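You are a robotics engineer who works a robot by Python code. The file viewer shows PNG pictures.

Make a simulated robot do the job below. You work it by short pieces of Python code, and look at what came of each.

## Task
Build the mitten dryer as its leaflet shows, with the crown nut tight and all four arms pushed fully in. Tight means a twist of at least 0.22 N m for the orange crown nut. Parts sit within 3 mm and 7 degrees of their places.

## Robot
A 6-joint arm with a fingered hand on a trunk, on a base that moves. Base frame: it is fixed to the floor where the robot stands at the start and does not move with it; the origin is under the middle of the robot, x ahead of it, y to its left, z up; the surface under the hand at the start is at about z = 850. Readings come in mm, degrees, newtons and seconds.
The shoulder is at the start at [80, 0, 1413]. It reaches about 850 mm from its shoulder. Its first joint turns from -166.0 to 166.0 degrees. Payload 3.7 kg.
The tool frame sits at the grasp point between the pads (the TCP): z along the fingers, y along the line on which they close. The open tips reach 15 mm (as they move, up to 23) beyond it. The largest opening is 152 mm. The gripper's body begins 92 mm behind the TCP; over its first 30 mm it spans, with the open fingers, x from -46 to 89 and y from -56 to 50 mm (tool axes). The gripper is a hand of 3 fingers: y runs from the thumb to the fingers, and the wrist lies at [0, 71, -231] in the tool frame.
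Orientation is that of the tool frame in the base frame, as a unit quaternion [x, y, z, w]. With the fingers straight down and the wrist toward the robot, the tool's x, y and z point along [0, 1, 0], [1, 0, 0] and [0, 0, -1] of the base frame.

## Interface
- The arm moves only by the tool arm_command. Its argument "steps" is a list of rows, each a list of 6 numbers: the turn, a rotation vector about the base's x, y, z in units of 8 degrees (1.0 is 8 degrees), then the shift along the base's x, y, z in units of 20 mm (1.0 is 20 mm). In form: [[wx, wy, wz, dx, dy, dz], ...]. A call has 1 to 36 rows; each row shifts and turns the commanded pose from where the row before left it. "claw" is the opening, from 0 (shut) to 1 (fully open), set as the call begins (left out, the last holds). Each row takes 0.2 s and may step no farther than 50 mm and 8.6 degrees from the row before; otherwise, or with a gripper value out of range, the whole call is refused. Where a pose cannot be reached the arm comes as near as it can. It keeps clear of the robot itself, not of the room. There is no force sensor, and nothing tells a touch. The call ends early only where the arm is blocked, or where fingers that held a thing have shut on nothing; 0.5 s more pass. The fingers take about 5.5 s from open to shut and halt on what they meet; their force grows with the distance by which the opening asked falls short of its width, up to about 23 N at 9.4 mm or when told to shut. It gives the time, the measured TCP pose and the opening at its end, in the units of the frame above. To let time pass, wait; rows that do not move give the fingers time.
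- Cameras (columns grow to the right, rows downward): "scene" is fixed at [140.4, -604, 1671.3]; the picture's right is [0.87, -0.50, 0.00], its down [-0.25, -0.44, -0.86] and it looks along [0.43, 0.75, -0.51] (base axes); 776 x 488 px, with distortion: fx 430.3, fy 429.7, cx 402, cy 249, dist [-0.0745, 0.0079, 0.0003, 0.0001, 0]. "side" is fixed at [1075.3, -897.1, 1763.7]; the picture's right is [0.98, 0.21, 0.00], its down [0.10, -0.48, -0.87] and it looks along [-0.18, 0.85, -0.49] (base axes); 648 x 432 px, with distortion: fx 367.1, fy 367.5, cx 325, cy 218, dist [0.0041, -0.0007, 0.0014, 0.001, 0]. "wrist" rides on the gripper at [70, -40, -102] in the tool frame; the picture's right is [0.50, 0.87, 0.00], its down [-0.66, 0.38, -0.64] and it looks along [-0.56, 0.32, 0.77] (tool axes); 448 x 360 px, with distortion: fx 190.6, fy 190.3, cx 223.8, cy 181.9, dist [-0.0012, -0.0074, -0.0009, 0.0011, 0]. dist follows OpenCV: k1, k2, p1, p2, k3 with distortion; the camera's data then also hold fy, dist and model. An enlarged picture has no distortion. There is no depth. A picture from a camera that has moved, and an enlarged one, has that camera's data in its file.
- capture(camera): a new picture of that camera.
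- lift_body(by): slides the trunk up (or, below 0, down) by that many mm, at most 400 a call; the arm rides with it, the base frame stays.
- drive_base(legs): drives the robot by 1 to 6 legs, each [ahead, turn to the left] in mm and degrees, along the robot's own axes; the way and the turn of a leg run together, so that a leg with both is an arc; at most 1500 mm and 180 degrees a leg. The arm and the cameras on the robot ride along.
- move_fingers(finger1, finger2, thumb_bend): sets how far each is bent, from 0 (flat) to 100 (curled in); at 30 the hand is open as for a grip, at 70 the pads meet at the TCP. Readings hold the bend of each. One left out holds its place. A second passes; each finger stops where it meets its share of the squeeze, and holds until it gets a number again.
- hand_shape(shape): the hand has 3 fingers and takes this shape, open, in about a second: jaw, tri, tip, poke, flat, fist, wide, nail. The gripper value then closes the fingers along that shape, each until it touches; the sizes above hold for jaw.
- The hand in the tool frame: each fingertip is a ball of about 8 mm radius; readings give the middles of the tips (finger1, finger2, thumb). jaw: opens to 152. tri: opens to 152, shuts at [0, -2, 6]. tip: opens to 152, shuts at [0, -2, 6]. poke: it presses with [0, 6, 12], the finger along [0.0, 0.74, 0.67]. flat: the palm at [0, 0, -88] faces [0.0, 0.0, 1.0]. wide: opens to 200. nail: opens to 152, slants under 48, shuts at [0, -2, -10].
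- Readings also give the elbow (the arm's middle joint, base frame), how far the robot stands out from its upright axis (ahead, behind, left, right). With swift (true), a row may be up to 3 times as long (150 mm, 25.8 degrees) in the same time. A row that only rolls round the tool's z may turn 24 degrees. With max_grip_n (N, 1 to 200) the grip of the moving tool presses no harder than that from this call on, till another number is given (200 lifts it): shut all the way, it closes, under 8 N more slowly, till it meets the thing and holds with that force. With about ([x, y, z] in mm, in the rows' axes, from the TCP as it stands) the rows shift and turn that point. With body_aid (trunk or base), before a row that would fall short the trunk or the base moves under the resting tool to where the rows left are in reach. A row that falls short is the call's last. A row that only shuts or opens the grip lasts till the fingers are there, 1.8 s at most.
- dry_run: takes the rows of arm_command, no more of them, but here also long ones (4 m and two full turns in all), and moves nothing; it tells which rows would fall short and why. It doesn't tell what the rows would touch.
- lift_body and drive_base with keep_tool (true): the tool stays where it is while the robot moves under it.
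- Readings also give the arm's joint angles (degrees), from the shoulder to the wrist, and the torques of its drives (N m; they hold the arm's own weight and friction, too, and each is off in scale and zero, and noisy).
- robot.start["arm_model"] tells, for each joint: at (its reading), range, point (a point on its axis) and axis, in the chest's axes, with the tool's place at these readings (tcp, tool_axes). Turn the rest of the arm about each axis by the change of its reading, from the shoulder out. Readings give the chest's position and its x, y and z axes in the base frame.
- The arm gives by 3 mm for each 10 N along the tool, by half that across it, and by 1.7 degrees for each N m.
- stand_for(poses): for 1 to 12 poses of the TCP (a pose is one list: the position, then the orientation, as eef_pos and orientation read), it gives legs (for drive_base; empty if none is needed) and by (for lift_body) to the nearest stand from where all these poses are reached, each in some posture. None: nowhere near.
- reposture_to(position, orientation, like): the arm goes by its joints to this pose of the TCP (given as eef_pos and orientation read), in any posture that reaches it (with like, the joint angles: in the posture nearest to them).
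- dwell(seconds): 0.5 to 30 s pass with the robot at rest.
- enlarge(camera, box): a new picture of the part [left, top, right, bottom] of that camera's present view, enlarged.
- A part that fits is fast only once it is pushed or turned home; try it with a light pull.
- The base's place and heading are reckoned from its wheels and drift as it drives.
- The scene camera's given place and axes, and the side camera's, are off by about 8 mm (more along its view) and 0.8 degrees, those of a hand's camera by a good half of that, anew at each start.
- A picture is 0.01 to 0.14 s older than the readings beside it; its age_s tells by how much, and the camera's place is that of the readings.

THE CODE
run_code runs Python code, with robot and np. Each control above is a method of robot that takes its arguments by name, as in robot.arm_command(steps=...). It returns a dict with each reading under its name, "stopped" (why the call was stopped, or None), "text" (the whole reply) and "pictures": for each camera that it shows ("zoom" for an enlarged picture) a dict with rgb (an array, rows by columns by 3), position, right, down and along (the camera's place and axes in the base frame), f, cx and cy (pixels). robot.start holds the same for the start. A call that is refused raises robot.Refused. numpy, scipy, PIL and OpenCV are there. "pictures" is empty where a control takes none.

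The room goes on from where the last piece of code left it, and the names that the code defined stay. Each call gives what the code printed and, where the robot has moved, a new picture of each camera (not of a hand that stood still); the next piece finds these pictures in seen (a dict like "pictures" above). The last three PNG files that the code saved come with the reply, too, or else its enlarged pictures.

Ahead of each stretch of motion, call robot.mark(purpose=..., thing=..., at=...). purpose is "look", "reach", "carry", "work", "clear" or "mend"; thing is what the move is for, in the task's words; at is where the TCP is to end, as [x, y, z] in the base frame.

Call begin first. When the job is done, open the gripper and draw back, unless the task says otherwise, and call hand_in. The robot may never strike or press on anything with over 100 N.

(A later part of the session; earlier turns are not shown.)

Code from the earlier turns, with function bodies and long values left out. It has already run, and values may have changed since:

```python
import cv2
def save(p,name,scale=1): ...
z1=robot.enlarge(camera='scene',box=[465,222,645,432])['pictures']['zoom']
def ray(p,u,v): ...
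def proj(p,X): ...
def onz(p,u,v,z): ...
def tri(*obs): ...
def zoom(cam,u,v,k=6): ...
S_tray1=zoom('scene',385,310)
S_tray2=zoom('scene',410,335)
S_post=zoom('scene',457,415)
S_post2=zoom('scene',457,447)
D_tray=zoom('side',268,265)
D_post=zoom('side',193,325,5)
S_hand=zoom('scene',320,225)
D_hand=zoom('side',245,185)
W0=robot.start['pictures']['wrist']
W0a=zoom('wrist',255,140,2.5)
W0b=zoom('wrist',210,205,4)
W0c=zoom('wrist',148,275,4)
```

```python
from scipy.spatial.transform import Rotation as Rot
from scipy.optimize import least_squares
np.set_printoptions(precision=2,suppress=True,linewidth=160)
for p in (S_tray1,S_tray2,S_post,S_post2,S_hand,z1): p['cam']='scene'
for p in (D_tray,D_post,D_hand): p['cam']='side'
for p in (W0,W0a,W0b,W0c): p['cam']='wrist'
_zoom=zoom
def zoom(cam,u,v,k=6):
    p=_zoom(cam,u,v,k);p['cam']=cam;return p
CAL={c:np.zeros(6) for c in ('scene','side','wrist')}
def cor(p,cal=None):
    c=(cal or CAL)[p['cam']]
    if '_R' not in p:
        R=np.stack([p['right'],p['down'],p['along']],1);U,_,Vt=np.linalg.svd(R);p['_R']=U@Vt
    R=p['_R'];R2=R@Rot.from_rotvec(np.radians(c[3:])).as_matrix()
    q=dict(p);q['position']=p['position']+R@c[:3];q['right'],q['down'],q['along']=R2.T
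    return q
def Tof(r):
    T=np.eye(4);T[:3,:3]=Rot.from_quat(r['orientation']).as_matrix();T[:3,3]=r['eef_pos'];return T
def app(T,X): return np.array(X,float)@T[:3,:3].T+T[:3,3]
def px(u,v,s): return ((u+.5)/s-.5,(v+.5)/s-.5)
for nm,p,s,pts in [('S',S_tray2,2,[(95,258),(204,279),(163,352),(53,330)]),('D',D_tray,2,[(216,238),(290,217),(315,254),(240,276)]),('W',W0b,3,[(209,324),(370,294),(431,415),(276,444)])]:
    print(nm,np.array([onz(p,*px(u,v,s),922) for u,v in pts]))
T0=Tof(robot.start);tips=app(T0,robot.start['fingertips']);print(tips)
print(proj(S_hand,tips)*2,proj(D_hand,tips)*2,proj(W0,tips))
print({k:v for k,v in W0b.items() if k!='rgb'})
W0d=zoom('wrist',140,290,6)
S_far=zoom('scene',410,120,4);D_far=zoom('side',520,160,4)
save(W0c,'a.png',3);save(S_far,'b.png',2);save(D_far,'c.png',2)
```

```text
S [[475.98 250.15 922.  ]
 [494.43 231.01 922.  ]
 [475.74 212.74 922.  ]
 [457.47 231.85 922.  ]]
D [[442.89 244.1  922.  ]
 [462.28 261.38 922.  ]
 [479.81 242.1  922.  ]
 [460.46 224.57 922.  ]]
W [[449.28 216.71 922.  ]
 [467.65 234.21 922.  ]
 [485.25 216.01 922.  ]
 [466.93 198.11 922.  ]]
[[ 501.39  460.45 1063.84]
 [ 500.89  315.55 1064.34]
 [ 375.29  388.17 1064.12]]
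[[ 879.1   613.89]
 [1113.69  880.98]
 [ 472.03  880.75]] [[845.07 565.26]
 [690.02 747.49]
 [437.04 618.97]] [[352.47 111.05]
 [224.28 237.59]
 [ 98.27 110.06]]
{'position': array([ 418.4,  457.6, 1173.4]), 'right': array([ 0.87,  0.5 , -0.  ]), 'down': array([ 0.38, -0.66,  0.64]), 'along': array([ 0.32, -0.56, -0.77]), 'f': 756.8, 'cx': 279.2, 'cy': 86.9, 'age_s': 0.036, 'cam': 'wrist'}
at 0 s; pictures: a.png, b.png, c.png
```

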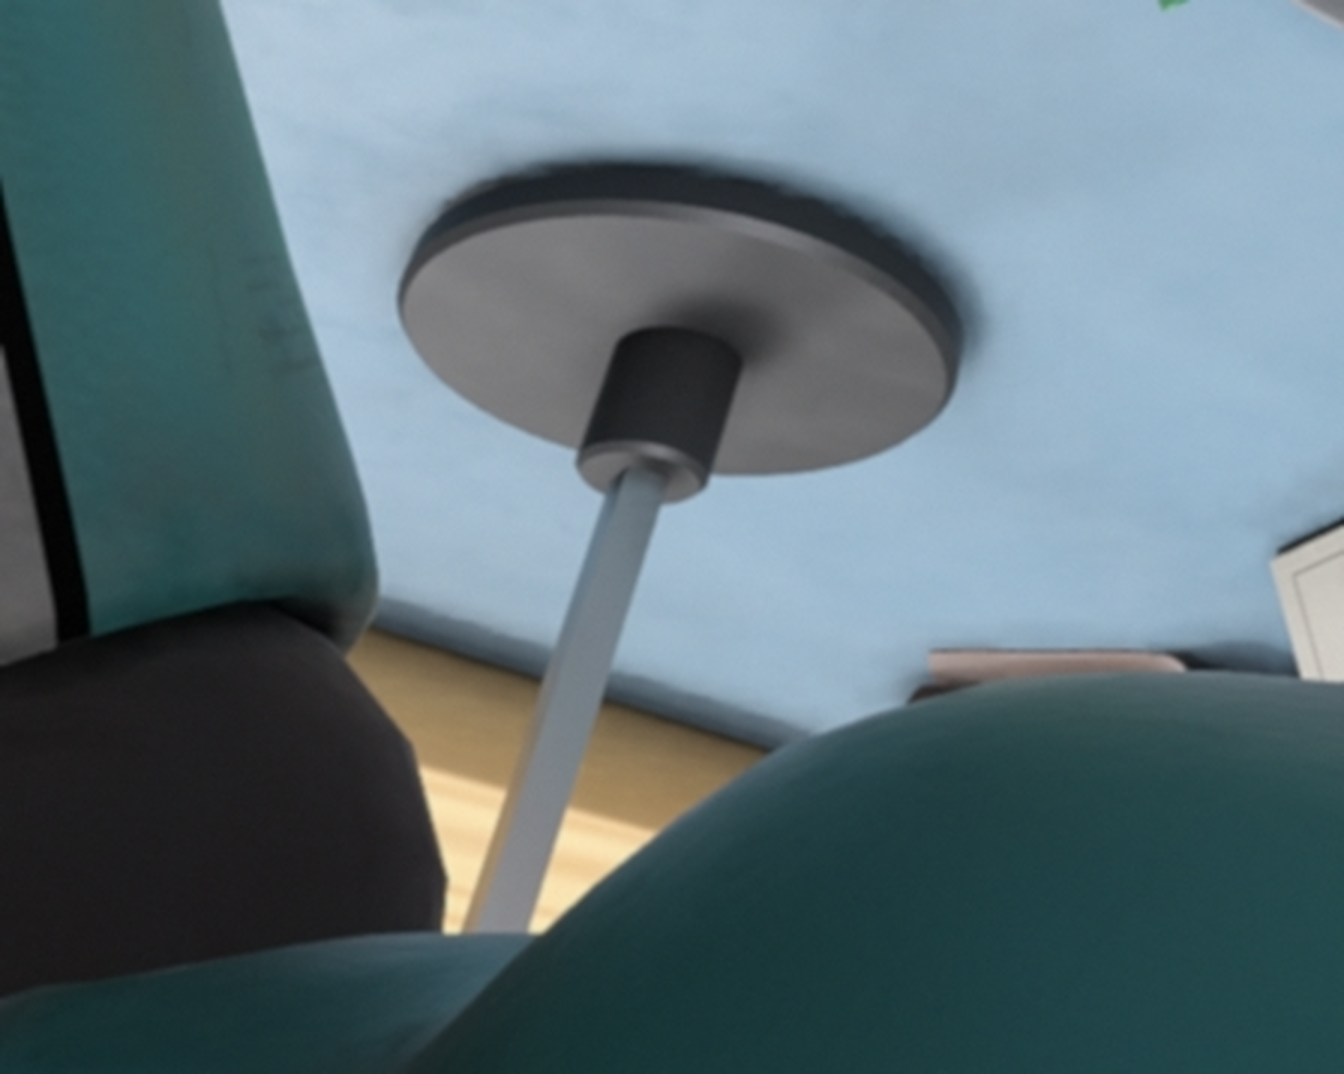

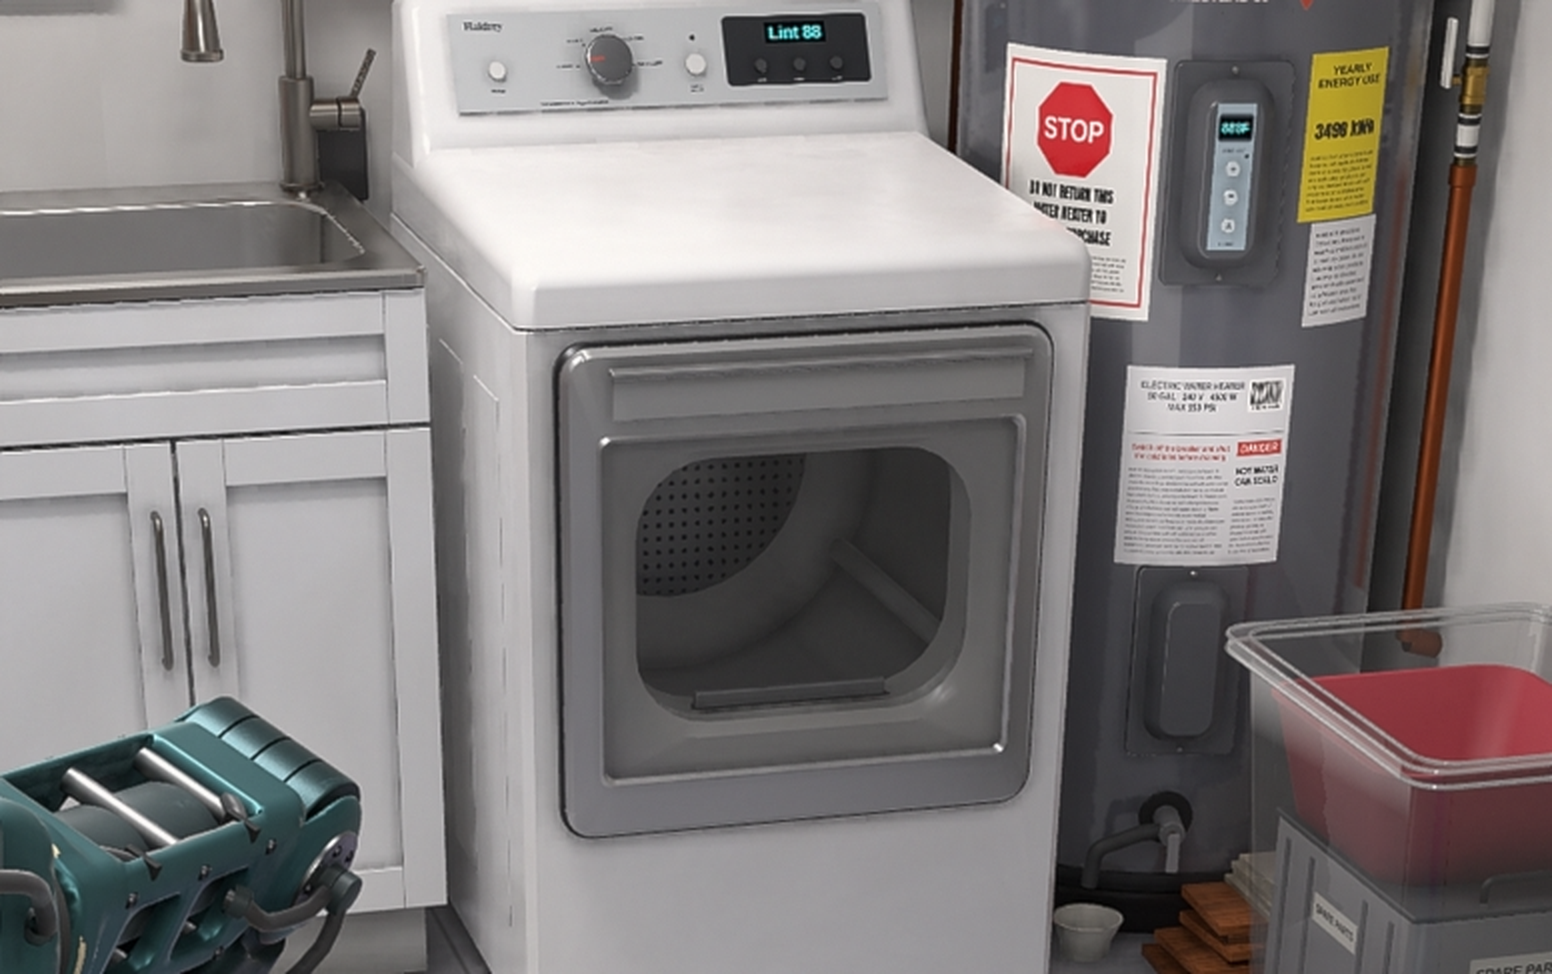

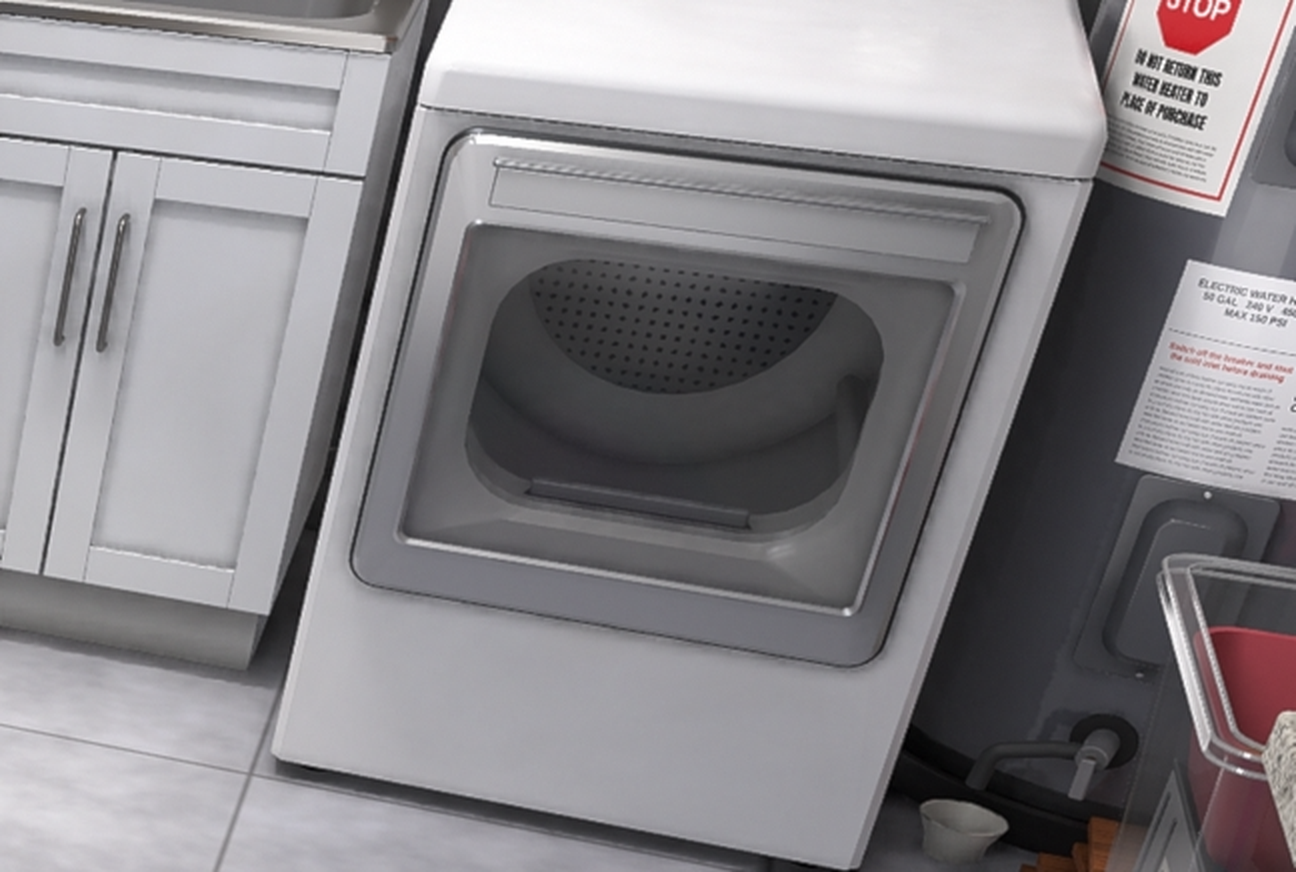

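```python
def Rz(a): a=np.radians(a);return np.array([[np.cos(a),-np.sin(a),0],[np.sin(a),np.cos(a),0],[0,0,1]])
def Rx(a): return Rot.from_rotvec([np.radians(a),0,0]).as_matrix()
def Ry(a): return Rot.from_rotvec([0,np.radians(a),0]).as_matrix()
PAR=dict(scene=np.zeros(6),side=np.zeros(6),wrist=np.zeros(6),zt=[853.],hub=[36.,48.],sock=[48.,48.],A=[500,130,-10.],B=[660,160,-10.],sp=[26,70.],SP=[470,225,45.],
  post=[520,-150,0.],pd=[14,895,1050,1070.],zb=[870.],b1=[480,280.],r1=[520,320.],b2=[570,270.],r2=[610,310.])
PAR={k:np.array(v,float) for k,v in PAR.items()}
OBS=[]  # (pic,u,v,func,sigma)
def ob(p,s,uv,f,sig=0.7): OBS.append((p,np.array(px(*uv,s)),f,sig))
def loc(k,v,z): return lambda P: Rz(P[k][2])@np.array(v(P))+[P[k][0],P[k][1],z(P)]
def hubc(k,sx,sy,top): return loc(k,lambda P:[sx*P['hub'][0]/2,sy*P['hub'][0]/2,top*P['hub'][1]],lambda P:P['zt'][0])
def sockc(k,sx): return loc(k,lambda P:[sx*P['sock'][0],0,P['sock'][1]],lambda P:P['zt'][0])
def spc(sx,sy,top): return loc('SP',lambda P:[sx*P['sp'][0]/2,sy*P['sp'][0]/2,top*P['sp'][1]],lambda P:P['zt'][0])
def postc(sx,sy,i): return loc('post',lambda P:[sx*P['pd'][0]/2,sy*P['pd'][0]/2,0],lambda P:P['pd'][i])
C4=[(-1,1),(1,1),(1,-1),(-1,-1)]
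for k,p,s,pts in [('A',S_tray2,2,[(423,602),(584,578),(618,695),(450,719)]),('A',D_tray,2,[(225,483),(310,520),(231,579),(145,541)]),('A',W0b,3,[(286,647),(428,737),(310,809),(168,724)]),
  ('B',S_tray2,2,[(969,230),(1114,211),(1154,308),(1006,328)]),('B',D_tray,2,[(782,466),(873,503),(807,562),(713,524)]),('B',W0b,3,[(1171,796),(1271,875),(1135,939),(1031,864)])]:
    for c,uv in zip(C4,pts): ob(p,s,uv,hubc(k,*c,1))
ob(W0b,3,(328,475),hubc('A',-1,1,0));ob(W0b,3,(457,562),hubc('A',1,1,0))
ob(S_tray2,2,(1002,475),hubc('B',-1,-1,0));ob(S_tray2,2,(1146,455),hubc('B',1,-1,0))
ob(D_tray,2,(813,677),hubc('B',1,-1,0));ob(D_tray,2,(722,638),hubc('B',-1,-1,0))
ob(W0b,3,(1147,624),hubc('B',-1,1,0));ob(W0b,3,(1243,702),hubc('B',1,1,0))
for k,p,s,sx,uv in [('A',S_tray2,2,-1,(313,689)),('A',S_tray2,2,1,(722,630)),('A',D_tray,2,1,(337,584)),('A',W0b,3,-1,(115,605)),('B',S_tray2,2,-1,(878,304)),('B',S_tray2,2,1,(1244,257)),('B',D_tray,2,1,(909,568)),('B',W0b,3,-1,(1015,758))]:
    ob(p,s,uv,sockc(k,sx),1)
# spacer yaw45: a=(+,+) b=(+,-) c=(-,-) d=(-,+)
sa,sb,sc,sd=(1,1),(1,-1),(-1,-1),(-1,1)
for p,s,l in [(S_tray2,2,[(sa,1,(95,258)),(sb,1,(204,279)),(sc,1,(163,352)),(sd,1,(53,330)),(sc,0,(176,584)),(sd,0,(70,562)),(sb,0,(215,512))]),
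  (D_tray,2,[(sd,1,(216,238)),(sa,1,(290,217)),(sb,1,(315,254)),(sc,1,(240,276)),(sc,0,(265,444)),(sb,0,(338,422))]),
  (W0b,3,[(sd,1,(209,324)),(sa,1,(370,294)),(sb,1,(431,415)),(sc,1,(276,444)),(sd,0,(296,57)),(sa,0,(435,29)),(sb,0,(485,141))])]:
    for c,t,uv in l: ob(p,s,uv,spc(*c,t))
for p,l in [(S_post,[((0,0),3,(841,50)),((-1,1),2,(783,113)),((-1,-1),2,(817,166)),((1,-1),2,(882,148)),((-1,1),1,(716,722)),((-1,-1),1,(749,777)),((1,-1),1,(806,757))]),
  (D_post,[((0,0),3,(527,53)),((-1,-1),2,(508,111)),((1,-1),2,(541,121)),((1,1),2,(569,95)),((-1,-1),1,(606,505)),((1,-1),1,(634,514)),((1,1),1,(661,487))])]:
    for c,i,uv in l: ob(p,2,uv,postc(*c,i))
ob(W0c,3,(642,475),postc(0,0,1),1.5)
def ball(k): return lambda P: np.r_[P[k],P['zb']]
for k,p,s,uv in [('b1',D_tray,2,(386,319)),('b1',W0a,3,(282,697)),('r1',S_tray1,2,(595,478)),('r1',D_tray,2,(595,276)),('r1',W0a,3,(566,686)),('b2',S_tray1,2,(842,585)),('b2',D_tray,2,(622,397)),('b2',W0a,3,(540,896)),('r2',S_tray1,2,(981,416)),('r2',D_tray,2,(835,352)),('r2',W0a,3,(794,888))]:
    ob(p,s,uv,ball(k))
def free(name,*obs,sig=0.8):
    PAR[name]=tri(*[(cor(p),*px(*uv,s)) for p,s,uv in obs])[0]
    for p,s,uv in obs: ob(p,s,uv,lambda P,n=name:P[n],sig)
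free('f1',(S_far,2,(1193,573)),(D_far,2,(1207,495)))
free('f2',(S_far,2,(1147,320)),(D_far,2,(1225,216)))
free('f3',(S_far,2,(1128,366)),(D_far,2,(1188,260)))
free('f4',(S_far,2,(172,440)),(D_far,2,(115,150)))
free('f5',(S_far,2,(430,425)),(D_far,2,(364,179)))
free('f6',(S_far,2,(446,904)),(D_far,2,(268,614)))
for p,l in [(S_hand,[(872,578),(1113,848),(468,848)]),(D_hand,[(860,523),(703,705),(445,575)])]:
    for X,uv in zip(tips,l): ob(p,2,uv,lambda P,X=X:X,3)
PRI={'scene':np.array([8,8,12,.8,.8,.8]),'side':np.array([8,8,12,.8,.8,.8]),'wrist':np.array([4.5,4.5,6,.45,.45,.45])}
EXTRA=[]
def solve(verbose=True):
    keys=list(PAR);sz=np.cumsum([0]+[len(PAR[k]) for k in keys])
    un=lambda x:{k:x[sz[i]:sz[i+1]] for i,k in enumerate(keys)}
    def res(x):
        P=un(x);cache={};r=[]
        for p,uv,f,sig in OBS:
            if id(p) not in cache: cache[id(p)]=cor(p,P)
            r.append((proj(cache[id(p)],f(P))[0]-uv)/sig)
        for k in PRI: r.append(P[k]/PRI[k])
        for f in EXTRA: r.append(np.atleast_1d(f(P)))
        return np.concatenate(r)
    s=least_squares(res,np.concatenate([PAR[k] for k in keys]),loss='soft_l1',f_scale=2,x_scale='jac')
    PAR.update(un(s.x));
    for c in CAL: CAL[c]=PAR[c]
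    sd=un(np.sqrt(np.diag(np.linalg.pinv(s.jac.T@s.jac))))
    r=res(s.x)[:2*len(OBS)].reshape(-1,2)
    if verbose:
        for k in keys:
            if not k.startswith('f'): print(k,PAR[k],'+-',sd[k])
        print('rms',np.sqrt((r**2).mean()),[(i,r[i].round(1)) for i in range(len(r)) if np.abs(r[i]).max()>2.2])
solve()
```

```text
scene [-3.84 -1.68 -2.22 -0.43  0.25 -0.27] +- [4.03 1.74 6.48 0.07 0.19 0.12]
side [-1.22  8.48  9.43 -0.12 -0.16 -0.44] +- [5.27 2.59 8.44 0.09 0.19 0.12]
wrist [ 4.68  1.2  -3.5  -0.25 -0.09 -0.11] +- [1.51 1.96 1.25 0.14 0.17 0.17]
zt [855.5] +- [1.82]
hub [35.39 44.94] +- [0.23 0.32]
sock [44.22 41.64] +- [0.31 0.38]
A [507.7  101.05 -18.18] +- [1.23 2.15 0.32]
B [676.66 147.45 -18.35] +- [1.57 2.17 0.32]
sp [25.65 69.11] +- [0.2  0.45]
SP [471.11 216.59  43.85] +- [0.92 1.84 0.38]
post [ 506.49 -191.23   -9.12] +- [2.13 3.36 0.78]
pd [  11.58  900.51 1055.67 1073.9 ] +- [0.15 1.91 1.6  1.6 ]
zb [869.24] +- [1.76]
b1 [489.77 258.84] +- [0.95 1.87]
r1 [551.61 299.15] +- [0.98 1.83]
b2 [585.61 233.78] +- [1.14 1.91]
r2 [647.39 273.87] +- [1.34 1.94]
rms 0.5114991279340247 []
at 0 s; pictures: none, as the robot has not moved
```

```python
EXTRA.append(lambda P:(P['zt']-852)/2)
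solve()
S0=robot.start['pictures']['scene'];S0['cam']='scene';D0=robot.start['pictures']['side'];D0['cam']='side'
def T3(*obs): return tri(*[(cor(p),*px(*uv,s)) for p,s,uv in obs])
def Z3(p,s,uv,z): return onz(cor(p),*px(*uv,s),z)
print('table edge',Z3(S_hand,2,(665,558),850),Z3(D_post,2,(0,560),850),Z3(D_post,2,(700,3),850))
z1['cam']='scene'
print('leaf bottom',Z3(z1,1,(195,203),850),Z3(z1,1,(366,468),850))
print('leaf top',T3((z1,1,(325,19)),(D0,1,(339,262))),T3((z1,1,(571,239)),(D0,1,(301,312))))
print('nut top',T3((S_tray1,2,(1462,250)),(D_tray,2,(1199,398))),'nut bottom',T3((S_tray1,2,(1456,335)),(D_tray,2,(1199,468))))
zb=PAR['zb'][0]
for k,uv,uv2 in [('b1',(895,146),(693,65)),('r1',(1025,322),(804,97)),('b2',(1138,475),(917,130)),('r2',(1236,605),(1033,163))]:
    e=Z3(W0a,3,uv,zb);e2=Z3(D_tray,2,uv2,zb);d=e[:2]-PAR[k];print(k,e,e2,np.linalg.norm(d),np.degrees(np.arctan2(d[1],d[0])))
# rectified side view of hub A in its mid-plane
def ortho(p,O,ex,ey,w,h,res=0.1):
    a=np.arange(-w/2,w/2,res);b=np.arange(h/2,-h/2,-res)
    G=np.array(O)+a[None,:,None]*np.array(ex)+b[:,None,None]*np.array(ey)
    q=proj(cor(p),G.reshape(-1,3)).reshape(len(b),len(a),2).astype(np.float32)
    return cv2.remap(p['rgb'],q[...,0],q[...,1],cv2.INTER_CUBIC)
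A=PAR['A'];B=PAR['B']
im=np.vstack([ortho(S_tray2,[H[0],H[1],PAR['zt'][0]+30],Rz(H[2])[:,0],[0,0,1],140,60) for H in (A,B)]);save(im,'a.png')
save(ortho(S0,[500,0,850],[0,-1,0],[1,0,0],1400,1000,1),'b.png')
save(zoom('side',100,330,2),'c.png',2)
```

```text
scene [-3.88 -1.36 -5.1  -0.43  0.27 -0.25] +- [4.04 1.73 6.   0.07 0.19 0.12]
side [-0.07  9.12  5.37 -0.12 -0.15 -0.43] +- [5.21 2.56 7.72 0.09 0.19 0.12]
wrist [ 5.24  0.22 -3.88 -0.23 -0.1  -0.09] +- [1.47 1.82 1.22 0.14 0.17 0.17]
zt [854.01] +- [1.45]
hub [35.51 45.09] +- [0.21 0.3 ]
sock [44.37 41.78] +- [0.29 0.36]
A [507.86 101.05 -18.19] +- [1.23 2.13 0.31]
B [677.41 147.55 -18.37] +- [1.47 2.16 0.32]
sp [25.73 69.36] +- [0.19 0.4 ]
SP [471.19 216.97  43.84] +- [0.93 1.82 0.38]
post [ 506.57 -192.18   -9.14] +- [2.14 3.22 0.78]
pd [  11.62  899.1  1054.78 1073.07] +- [0.14 1.6  1.46 1.48]
zb [867.82] +- [1.41]
b1 [489.91 259.36] +- [0.95 1.83]
r1 [551.98 299.79] +- [0.94 1.77]
b2 [586.08 234.18] +- [1.09 1.88]
r2 [648.08 274.39] +- [1.24 1.9 ]
rms 0.5143498036617616 []
table edge [573.26 881.32 850.  ] [ 292.47 -219.97  850.  ] [368.6   79.88 850.  ]
leaf bottom [826.58 156.22 850.  ] [ 720.56 -248.5   850.  ]
leaf top (array([ 922.29,   52.38, 1105.12]), [44.7, 44.7]) (array([ 877.37, -271.88, 1111.37]), [13.1, 13.1])
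nut top (array([781.45, 255.88, 883.21]), [0.2, 0.2]) nut bottom (array([781.37, 255.64, 855.11]), [0.3, 0.3])
b1 [537.56 441.13 867.82] [537.7  440.72 867.82] 187.9073288850279 75.31119415701305
r1 [585.75 428.49 867.82] [585.95 428.43 867.82] 133.05671127294033 75.30011873831451
b2 [634.31 415.75 867.82] [634.03 415.92 867.82] 187.86587942650715 75.12303685358627
r2 [682.04 403.59 867.82] [682.05 403.95 867.82] 133.5874582848443 75.27183336496303
at 0 s; pictures: a.png, b.png, c.png
```

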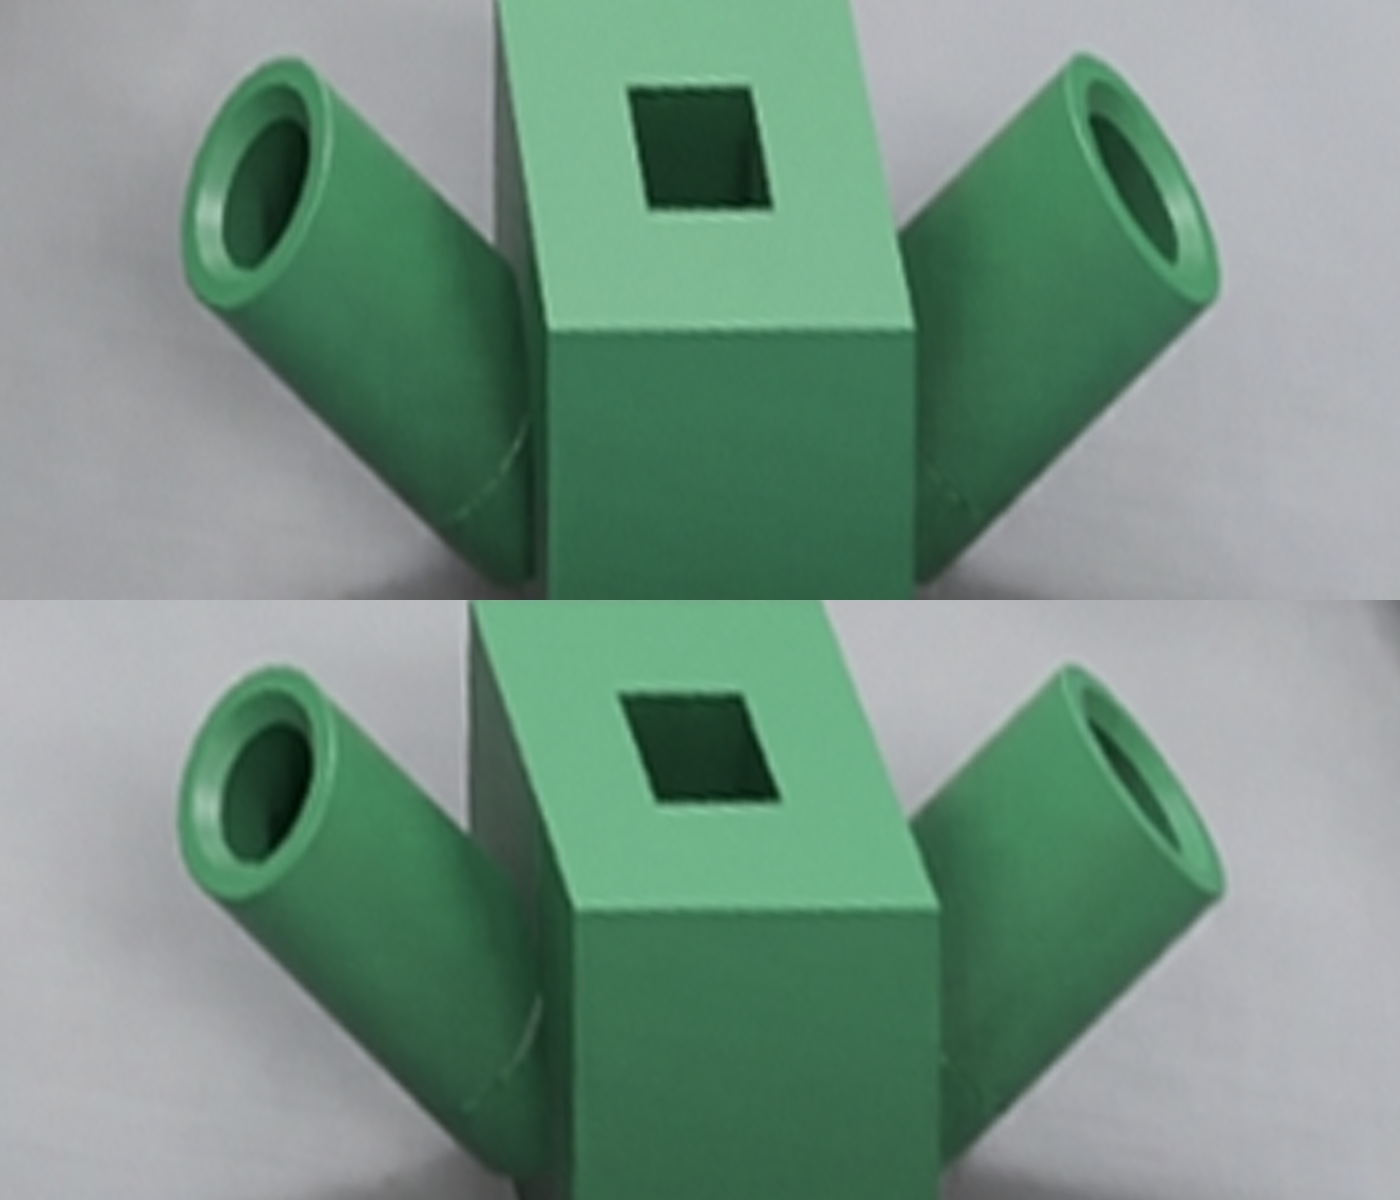

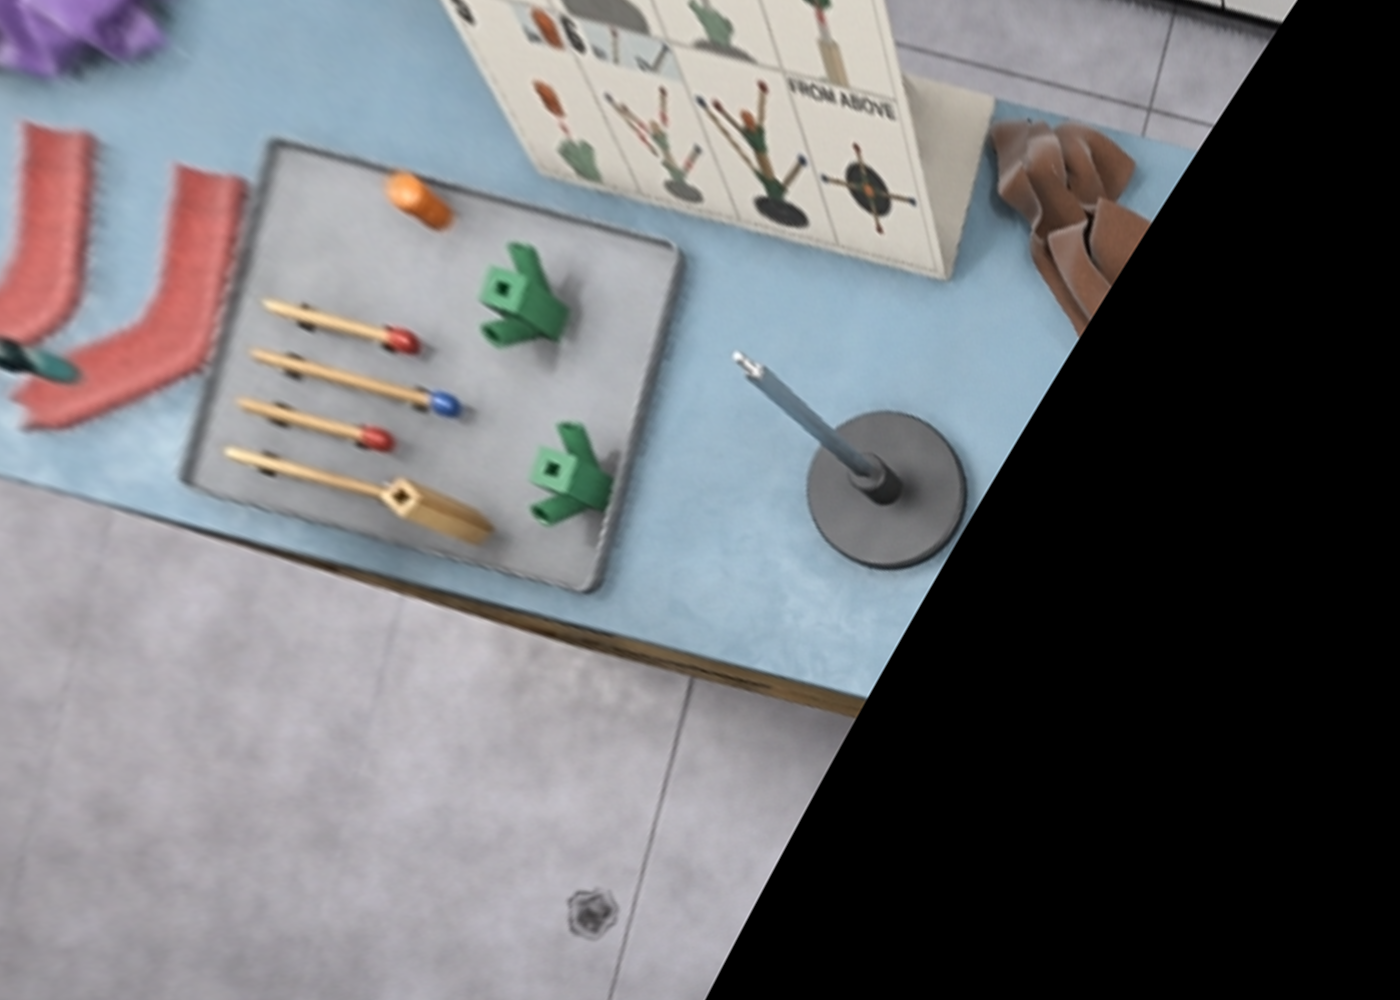

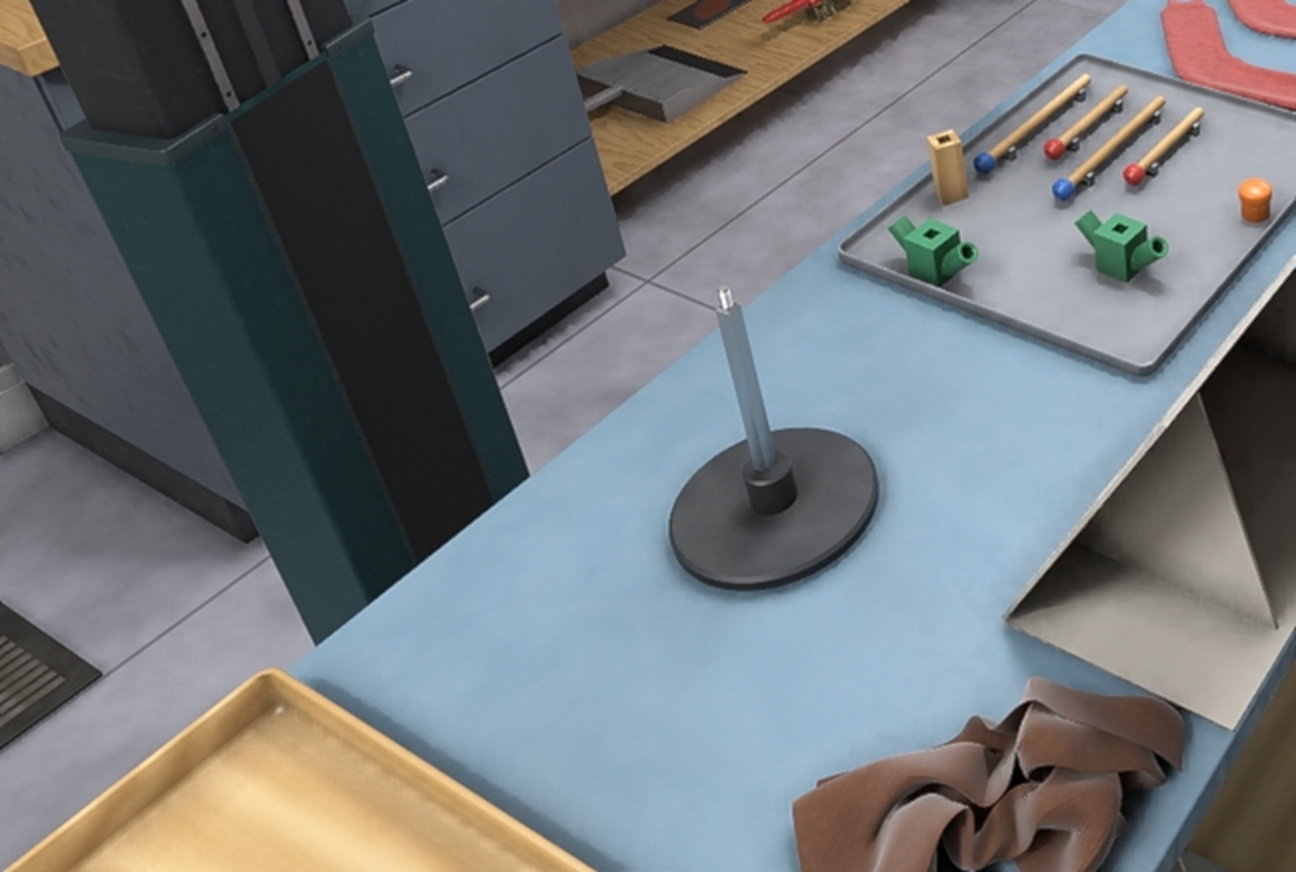

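```python
AM=robot.start['arm_model'];JI=[0,1,3,4,5,6]
Q0=np.array(AM['at'])[JI];JP=np.array(AM['point'])[JI];JA=np.array(AM['axis'])[JI];JA/=np.linalg.norm(JA,axis=1)[:,None];JR=np.array(AM['range'])[JI]
M0=np.eye(4);U,_,Vt=np.linalg.svd(np.array(AM['tool_axes']).T);M0[:3,:3]=U@Vt;M0[:3,3]=AM['tcp']
def rod(a,t):
    t=np.radians(t);K=np.array([[0,-a[2],a[1]],[a[2],0,-a[0]],[-a[1],a[0],0]]);return np.eye(3)+np.sin(t)*K+(1-np.cos(t))*K@K
def chain(q):
    T=np.eye(4);out=[]
    for i in range(6):
        E=np.eye(4);R=rod(JA[i],q[i]-Q0[i]);E[:3,:3]=R;E[:3,3]=JP[i]-R@JP[i];T=T@E;out.append(T)
    return out
cz=chain(np.zeros(6))
ZP=np.array([app(cz[i],JP[i]) for i in range(6)]);ZA=np.array([cz[i][:3,:3]@JA[i] for i in range(6)]);ZM=cz[5]@M0
print(ZP,ZA,ZM,sep='\n')
WT=app(np.linalg.inv(M0),JP[4]);print(WT)
```

```text
[[  79.9    -0.2    98.3 ]
 [  79.97   -0.26    0.1 ]
 [ 114.99   -0.22 -341.2 ]
 [  79.92   -0.17 -424.87]
 [  79.99   -0.19 -602.87]
 [  79.96   -0.16 -672.84]]
[[-0.  0. -1.]
 [-0. -1. -0.]
 [-0. -1. -0.]
 [ 0.  0. -1.]
 [-0. -1. -0.]
 [ 0.  0. -1.]]
[[   0.      0.77    0.64  174.03]
 [   1.     -0.      0.     -0.1 ]
 [   0.      0.64   -0.77 -824.9 ]
 [   0.      0.      0.      1.  ]]
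[  -0.05   70.69 -230.53]
at 0 s; pictures: none, as the robot has not moved
```

```python
L1=np.hypot(35,341.3);a1=np.degrees(np.arctan2(35,341.3));L2=np.hypot(35,261.7);a2=-np.degrees(np.arctan2(35,261.7))
RT=ZM[:3,:3]
def wrap(a): return (a+180)%360-180
def ik(T,base,cz_):
    # base=(x,y,heading); returns list of (q, margin)
    Rb=Rz(base[2]);W=Rb.T@(app(T,WT)-[base[0],base[1],cz_])-[80,0,0]
    r=np.hypot(W[0],W[1]);D=np.hypot(r,W[2])
    if D>L1+L2-0.5 or D<abs(L1-L2)+1: return []
    q0=-np.degrees(np.arctan2(W[1],W[0]));th=np.degrees(np.arctan2(r,-W[2]))
    be=np.degrees(np.arccos((L1*L1+D*D-L2*L2)/(2*L1*D)));ga=np.degrees(np.arccos((L2*L2+D*D-L1*L1)/(2*L2*D)))
    q1=th-be-a1;q2=th+ga-a2-q1
    R=(Rb@Rz(-q0)@rod([0,-1,0],q1+q2)).T@T[:3,:3]@RT.T
    b=np.degrees(np.arccos(np.clip(R[2,2],-1,1)));a=np.degrees(np.arctan2(R[1,2],R[0,2]));c=np.degrees(np.arctan2(R[2,1],-R[2,0]))
    out=[]
    for aa,bb,cc in ((a,b,c),(a+180,-b,c+180)):
        q=np.array([q0,q1,q2,wrap(-aa),-bb,wrap(-cc)])
        m=min(np.min(q-JR[:,0]),np.min(JR[:,1]-q),(L1+L2-D)/1.0,abs(bb)-5)
        out.append((q,m))
    return out
def armpts(q,base,cz_):
    c=chain(q);Rb=Rz(base[2]);o=np.array([base[0],base[1],cz_])
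    return [Rb@app(c[i],JP[i])+o for i in (1,2,3,4)]
print(ik(T0,(-0.6,0.7,0),1412.9))
def mkT(R,p): T=np.eye(4);T[:3,:3]=R;T[:3,3]=p;return T
def Rdown(az):  # tool z down, tool y at azimuth az
    y=Rz(az)[:,0];z=np.array([0,0,-1.]);return np.stack([np.cross(y,z),y,z],1)
def seg(a,b,r,n=None):
    a=np.array(a,float);b=np.array(b,float);n=n or max(2,int(np.linalg.norm(b-a)/(0.8*r))+1)
    return np.c_[np.linspace(a,b,n),np.full(n,r)]
def handsph(rs=(25,25,25)):
    S=[]
    for r,u in zip(rs,([.866,.5,0],[-.866,.5,0],[0,-1,0])):
        u=np.array(u);z=14-(r-46)**2/180;e=np.array([0,0,1.])
        S+= [seg(u*r+e*z,u*r+e*(z-20),10),seg(u*r+e*(z-20),u*(r*.6+25)+e*(-42),12),seg(u*(r*.6+25)+e*(-42),u*38+e*-90,12),np.array([[*(u*30+e*-108),24]])]
    S+=[np.array([[0,0,-125,42],[70,-40,-104,22],[50,-28,-115,14]]),seg([0,12,-150],[0,71,-231],36),np.array([[0,71,-231,52]])]
    return np.vstack(S)
def armsph(q,base,cz_):
    s,e,f,w=armpts(q,base,cz_);return np.vstack([seg(s,e,55),seg(e,f,50),seg(f,w,45)])
LN=np.array([-.967*.866,.253*.866,.5]);LU=np.array([.967*.5,-.253*.5,.866]);LV=np.array([.253,.967,0]);LO=np.array([720.6,-248.5,850])
def envclear(S,obst=None):
    P=S[:,:3];r=S[:,3];d=P-LO
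    dl=np.sqrt((d@LN)**2+(d@LU-np.clip(d@LU,0,300))**2+(d@LV-np.clip(d@LV,0,420))**2)-r
    m=min(dl.min(),(P[:,2]-r-850).min()+10)
    if obst is not None: m=min(m,(np.linalg.norm(P[:,None]-obst[None,:,:3],axis=2)-r[:,None]-obst[None,:,3]).min())
    return m
def tS(T,S): return np.c_[app(T,S[:,:3]),S[:,3]]
PX,PY,PYAW=PAR['post'];ZC=898.5
def sockaxis(az,upper):
    h=Rz(az)[:,0];return np.array([PX,PY,ZC+42+(115 if upper else 0)])+44.7*h,(h+[0,0,1])/2**.5
def dryer(low,rods=()):
    S=[seg([PX,PY,860],[PX,PY,1080],23)]
    for az,up in ((low,0),(low+180,0),(low+90,1),(low-90,1)):
        m,a=sockaxis(az,up);S.append(seg(m-30*a,m-5*a,11))
    for az,up in rods:
        m,a=sockaxis(az,up);L=(133 if up else 188)-32;S+=[seg(m,m+L*a,6),np.array([[*(m+L*a),11]])]
    return np.vstack(S)
def rodT(az,up,s,roll,g):
    m,a=sockaxis(az,up);x=-a*s;h=Rz(az)[:,0];z=(h-[0,0,1])/2**.5;z=rod(a,roll)@z
    R=np.stack([x,np.cross(z,x),z],1);return mkT(R,m+g*a-R@[0,-5,8])
HS=handsph((30,30,30))
def best(Ts,base,obst=None,zs=range(1130,1481,25),hs=HS):
    if min(envclear(tS(T,hs),obst) for T in Ts)<8: return []
    out=[]
    for z in zs:
        sol=[ik(T,base,z) for T in Ts]
        if any(not s for s in sol): continue
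        for k in (0,1):
            m=min(s[k][1] for s in sol)
            if m>4 and min(envclear(armsph(s[k][0],base,z),obst) for s in sol)>10: out.append((round(m),z,k,sol[0][k][0].round()))
    return sorted(out,key=lambda o:-o[0])
for base in [(0,0,0),(85,170,0)]:
  print('BASE',base)
  for up in (0,1):
    for az in (-9,81,171,-99):
        low=az+90 if up else az
        rods=[(az+180,up)]+([(low,0),(low+180,0)] if up else [])
        ob_=dryer(low,rods);g=60 if up else 90
        for s in (1,-1):
            l=[]
            for roll in range(-120,121,15):
                b=best([rodT(az,up,s,roll,g),rodT(az,up,s,roll,g+45)],base,ob_)
                b=[x for x in b if x[2]==0]
                if b: l.append(f"{roll}:{min(x[1] for x in b)}-{max(x[1] for x in b)}")
            print('up' if up else 'low',az,s,' '.join(l))
```

```text
[(array([ -40.72,   69.18,   23.3 ,   29.38, -121.47,   49.7 ]), np.float64(-6.466470210225211)), (array([ -40.72,   69.18,   23.3 , -150.62,  121.47, -130.3 ]), np.float64(-66.46647021022521))]
BASE (0, 0, 0)
low -9 1 -60:1130-1280 60:1305-1405 75:1155-1155
low -9 -1 -90:1130-1330 -75:1130-1455 -60:1130-1480
low 81 1 -105:1280-1455 -90:1255-1480 -75:1255-1480 -60:1255-1330
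low 81 -1 -120:1255-1330 -105:1255-1480 -90:1255-1480 -75:1255-1480 -60:1380-1480
low 171 1 -105:1255-1330 -90:1255-1280
low 171 -1 45:1330-1480 60:1305-1480 75:1280-1480 90:1255-1455 105:1280-1430
low -99 1 60:1255-1480 75:1255-1480 90:1255-1480 105:1255-1480 120:1255-1430
low -99 -1 45:1255-1480 60:1255-1480 75:1255-1480 90:1255-1430 105:1255-1330
up -9 1 -60:1130-1405 -45:1130-1480 -30:1130-1480 -15:1130-1480 0:1255-1480 60:1155-1480 75:1130-1380
up -9 -1 -105:1130-1305 -90:1130-1455 -75:1130-1480 -60:1230-1480 0:1405-1480 15:1355-1480
up 81 1 -120:1255-1480 -105:1255-1480 -90:1255-1480 -75:1305-1480 -60:1355-1455 -45:1330-1380 -30:1280-1380 -15:1330-1405 0:1330-1380
up 81 -1 -120:1280-1430 -105:1330-1480 -90:1355-1480 -75:1355-1480 -60:1480-1480
up 171 1 -120:1305-1430 -105:1330-1405 -90:1330-1380
up 171 -1 45:1130-1480 60:1130-1480 75:1355-1480 90:1330-1480 105:1280-1480 120:1255-1480
up -99 1 60:1355-1480 75:1280-1480 90:1205-1480 105:1230-1480 120:1255-1480
up -99 -1 0:1280-1480 15:1305-1480 30:1280-1480 45:1255-1480 60:1230-1480 75:1255-1480 90:1230-1480 105:1230-1430 120:1205-1305
BASE (85, 170, 0)
low -9 1 -75:1130-1280 -60:1155-1405
low -9 -1 -120:1130-1155 -105:1155-1330 -90:1155-1430 -75:1155-1480 -60:1130-1480
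low 81 1 -105:1280-1280 -90:1280-1280 -75:1280-1480 -60:1330-1480
low 81 -1 -120:1255-1480 -105:1255-1480 -90:1255-1480 -75:1405-1480
low 171 1 90:1430-1480 105:1255-1480 120:1255-1480
low 171 -1 45:1355-1480 60:1305-1480 75:1255-1480 90:1255-1480 105:1280-1280
low -99 1 60:1180-1480 75:1205-1480 90:1205-1480 105:1205-1430 120:1180-1305
low -99 -1 45:1205-1480 60:1205-1480 75:1205-1380 90:1180-1280
up -9 1 -90:1130-1255 -75:1130-1405 -60:1130-1480 -45:1130-1480 -30:1180-1480 -15:1130-1480 0:1205-1480
up -9 -1 -120:1130-1305 -105:1130-1455 -90:1130-1480 -75:1155-1480 -60:1255-1480 0:1455-1480
up 81 1 -120:1255-1480 -105:1255-1330 -90:1280-1430 -75:1380-1480 -60:1205-1480 -45:1130-1480 -30:1230-1280 -15:1280-1280
up 81 -1 -120:1280-1480 -105:1280-1480 -90:1330-1480
up 171 1 105:1230-1480 120:1255-1480
up 171 -1 15:1455-1480 30:1205-1480 45:1130-1480 60:1180-1480 75:1355-1480 90:1305-1480 105:1255-1430
up -99 1 60:1280-1480 75:1205-1480 90:1130-1480 105:1155-1480 120:1155-1430
up -99 -1 0:1205-1480 15:1205-1480 30:1230-1480 45:1130-1480 60:1155-1480 75:1155-1480 90:1155-1405 105:1130-1255
at 0 s; pictures: none, as the robot has not moved
```

```python
def hubT(x,y,z,yaw,side,tilt):
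    # side=+1: fingers on hub's +y face; tilt>0: palm toward hub's -x
    R=Rz(yaw)@Ry(-tilt)@Rdown(90*side);return mkT(R,np.array([x,y,z+24])-R@[0,-19,8])
NUT=np.array([781.4,255.8])
RODS={'b1':188,'r1':133.3,'b2':188,'r2':133.3};RAZ=75.25
def rodpick(k,s,gb):
    R=Rdown(RAZ-90*s);return mkT(R,np.r_[PAR[k],867]+gb*Rz(RAZ)[:,0]-R@[0,-5,8])
def marg(Ts,base,z):
    m=1e9
    for T in Ts:
        s=ik(T,base,z)
        if not s: return -99
        m=min(m,s[0][1])
    return round(m)
def yawrange(base,z):
    ok=[a for a in range(-30,360,5) if marg([mkT(Rdown(a),[PX,PY,1090])],base,z)>2]
    runs=np.split(np.array(ok),np.where(np.diff(ok)>5)[0]+1);r=max(runs,key=len);return (int(r[0]),int(r[-1])) if len(r) else None
A=PAR['A'];B=PAR['B'];SP=PAR['SP']
for base in [(0,0,0),(45,0,0),(65,90,0),(75,130,0),(85,170,0)]:
  for z in (1280,1310,1340,1370,1410):
    o={}
    for sd in (1,-1):
        o['B%d'%sd]=marg([hubT(B[0],B[1],853,B[2],sd,32),hubT(PX,PY,1085,PYAW,sd,32),hubT(PX,PY,899,PYAW,sd,32)],base,z)
        o['A%d'%sd]=marg([hubT(A[0],A[1],853,A[2],sd,0),hubT(PX,PY,1085,PYAW+90*sd,sd,0)],base,z)
    o['sp']=marg([mkT(Rdown(224),[SP[0],SP[1],915]),mkT(Rdown(171),[PX,PY,1145])],base,z)
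    o['nut']=marg([mkT(Rdown(190),[*NUT,888])],base,z)
    o['rods']=marg([rodpick(k,-1,60) for k in RODS],base,z)
    for az,up,rolls in ((-9,0,(-60,-75)),(171,0,(60,75)),(81,1,(-75,-90,-105)),(-99,1,(0,45))):
        o[az]=[marg([rodT(az,up,-1,r,g) for g in ((45,90) if up else (80,125))],base,z) for r in rolls]
    print(base,z,o,yawrange(base,z))
```

```text
(0, 0, 0) 1280 {'B1': -99, 'A1': -20, 'B-1': -13, 'A-1': -13, 'sp': -13, 'nut': -99, 'rods': -99, -9: [30, 35], 171: [5, 10], 81: [-3, -1, 1], -99: [10, 7]} None
(0, 0, 0) 1310 {'B1': -99, 'A1': -16, 'B-1': -12, 'A-1': -10, 'sp': -10, 'nut': -99, 'rods': -99, -9: [34, 39], 171: [11, 16], 81: [1, 3, 5], -99: [14, 10]} None
(0, 0, 0) 1340 {'B1': -99, 'A1': -11, 'B-1': -11, 'A-1': -5, 'sp': -6, 'nut': -99, 'rods': -99, -9: [39, 43], 171: [16, 22], 81: [5, 6, 10], -99: [19, 13]} None
(0, 0, 0) 1370 {'B1': -99, 'A1': -6, 'B-1': -9, 'A-1': -1, 'sp': -2, 'nut': -99, 'rods': -99, -9: [44, 47], 171: [15, 22], 81: [9, 11, 15], -99: [23, 16]} (175, 195)
(0, 0, 0) 1410 {'B1': -99, 'A1': 2, 'B-1': -6, 'A-1': 2, 'sp': 1, 'nut': -99, 'rods': -99, -9: [51, 34], 171: [14, 19], 81: [15, 17, 22], -99: [24, 21]} (100, 140)
(45, 0, 0) 1280 {'B1': -16, 'A1': -25, 'B-1': -16, 'A-1': -20, 'sp': -20, 'nut': -99, 'rods': -99, -9: [24, 29], 171: [1, 8], 81: [-7, -8, -6], -99: [4, 0]} None
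(45, 0, 0) 1310 {'B1': -12, 'A1': -22, 'B-1': -15, 'A-1': -17, 'sp': -17, 'nut': -99, 'rods': -99, -9: [29, 33], 171: [7, 14], 81: [-3, -4, -2], -99: [8, 3]} None
(45, 0, 0) 1340 {'B1': -8, 'A1': -17, 'B-1': -14, 'A-1': -12, 'sp': -13, 'nut': -99, 'rods': -99, -9: [34, 37], 171: [14, 20], 81: [1, 0, 3], -99: [14, 6]} None
(45, 0, 0) 1370 {'B1': -99, 'A1': -13, 'B-1': -13, 'A-1': -7, 'sp': -9, 'nut': -99, 'rods': -99, -9: [39, 42], 171: [14, 21], 81: [5, 4, 9], -99: [19, 10]} None
(45, 0, 0) 1410 {'B1': -99, 'A1': -6, 'B-1': -10, 'A-1': 0, 'sp': -2, 'nut': -99, 'rods': -99, -9: [46, 47], 171: [13, 18], 81: [11, 11, 17], -99: [25, 16]} (110, 135)
(65, 90, 0) 1280 {'B1': -13, 'A1': -22, 'B-1': -18, 'A-1': -14, 'sp': -14, 'nut': -99, 'rods': 14, -9: [27, 34], 171: [2, 12], 81: [-9, 1, -1], -99: [9, 12]} None
(65, 90, 0) 1310 {'B1': -8, 'A1': -19, 'B-1': -17, 'A-1': -11, 'sp': -11, 'nut': -99, 'rods': 19, -9: [32, 39], 171: [8, 19], 81: [-8, 5, 4], -99: [14, 14]} None
(65, 90, 0) 1340 {'B1': -3, 'A1': -15, 'B-1': -17, 'A-1': -7, 'sp': -8, 'nut': -99, 'rods': 24, -9: [37, 43], 171: [15, 25], 81: [-5, 8, 8], -99: [19, 18]} None
(65, 90, 0) 1370 {'B1': 2, 'A1': -11, 'B-1': -16, 'A-1': -3, 'sp': -4, 'nut': -99, 'rods': 27, -9: [43, 48], 171: [21, 32], 81: [-3, 12, 13], -99: [24, 22]} (110, 125)
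(65, 90, 0) 1410 {'B1': 10, 'A1': -4, 'B-1': -14, 'A-1': 3, 'sp': 1, 'nut': -99, 'rods': 8, -9: [50, 53], 171: [28, 34], 81: [1, 19, 21], -99: [31, 28]} (90, 125)
(75, 130, 0) 1280 {'B1': -10, 'A1': -20, 'B-1': -19, 'A-1': -11, 'sp': -11, 'nut': -6, 'rods': 13, -9: [28, 36], 171: [2, 13], 81: [-11, 4, 4], -99: [12, 18]} None
(75, 130, 0) 1310 {'B1': -5, 'A1': -17, 'B-1': -19, 'A-1': -8, 'sp': -9, 'nut': -6, 'rods': 19, -9: [33, 41], 171: [9, 20], 81: [-9, 7, 8], -99: [17, 21]} None
(75, 130, 0) 1340 {'B1': 0, 'A1': -13, 'B-1': -18, 'A-1': -5, 'sp': -6, 'nut': -99, 'rods': 24, -9: [39, 46], 171: [15, 28], 81: [-8, 10, 12], -99: [22, 24]} (120, 120)
(75, 130, 0) 1370 {'B1': 6, 'A1': -8, 'B-1': -17, 'A-1': -1, 'sp': -2, 'nut': -99, 'rods': 30, -9: [44, 51], 171: [22, 34], 81: [-6, 13, 17], -99: [27, 28]} (95, 120)
(75, 130, 0) 1410 {'B1': 13, 'A1': -2, 'B-1': -15, 'A-1': 5, 'sp': 3, 'nut': -99, 'rods': 32, -9: [52, 50], 171: [31, 41], 81: [-2, 17, 25], -99: [34, 33]} (80, 120)
(85, 170, 0) 1280 {'B1': -6, 'A1': -17, 'B-1': -20, 'A-1': -11, 'sp': -8, 'nut': -5, 'rods': 13, -9: [30, 39], 171: [2, 14], 81: [-12, 2, 9], -99: [16, 26]} None
(85, 170, 0) 1310 {'B1': -1, 'A1': -14, 'B-1': -19, 'A-1': -7, 'sp': -5, 'nut': -5, 'rods': 19, -9: [35, 44], 171: [9, 22], 81: [-11, 4, 13], -99: [20, 28]} None
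(85, 170, 0) 1340 {'B1': 4, 'A1': -10, 'B-1': -18, 'A-1': -3, 'sp': -3, 'nut': -5, 'rods': 25, -9: [40, 49], 171: [15, 30], 81: [-10, 7, 17], -99: [25, 31]} (150, 175)
(85, 170, 0) 1370 {'B1': 9, 'A1': -5, 'B-1': -17, 'A-1': 1, 'sp': 1, 'nut': -4, 'rods': 27, -9: [46, 53], 171: [22, 37], 81: [-8, 9, 22], -99: [30, 35]} (80, 115)
(85, 170, 0) 1410 {'B1': 16, 'A1': 1, 'B-1': -15, 'A-1': 7, 'sp': 5, 'nut': -99, 'rods': 30, -9: [53, 46], 171: [31, 47], 81: [-5, 13, 29], -99: [37, 40]} (65, 120)
at 0 s; pictures: none, as the robot has not moved
```

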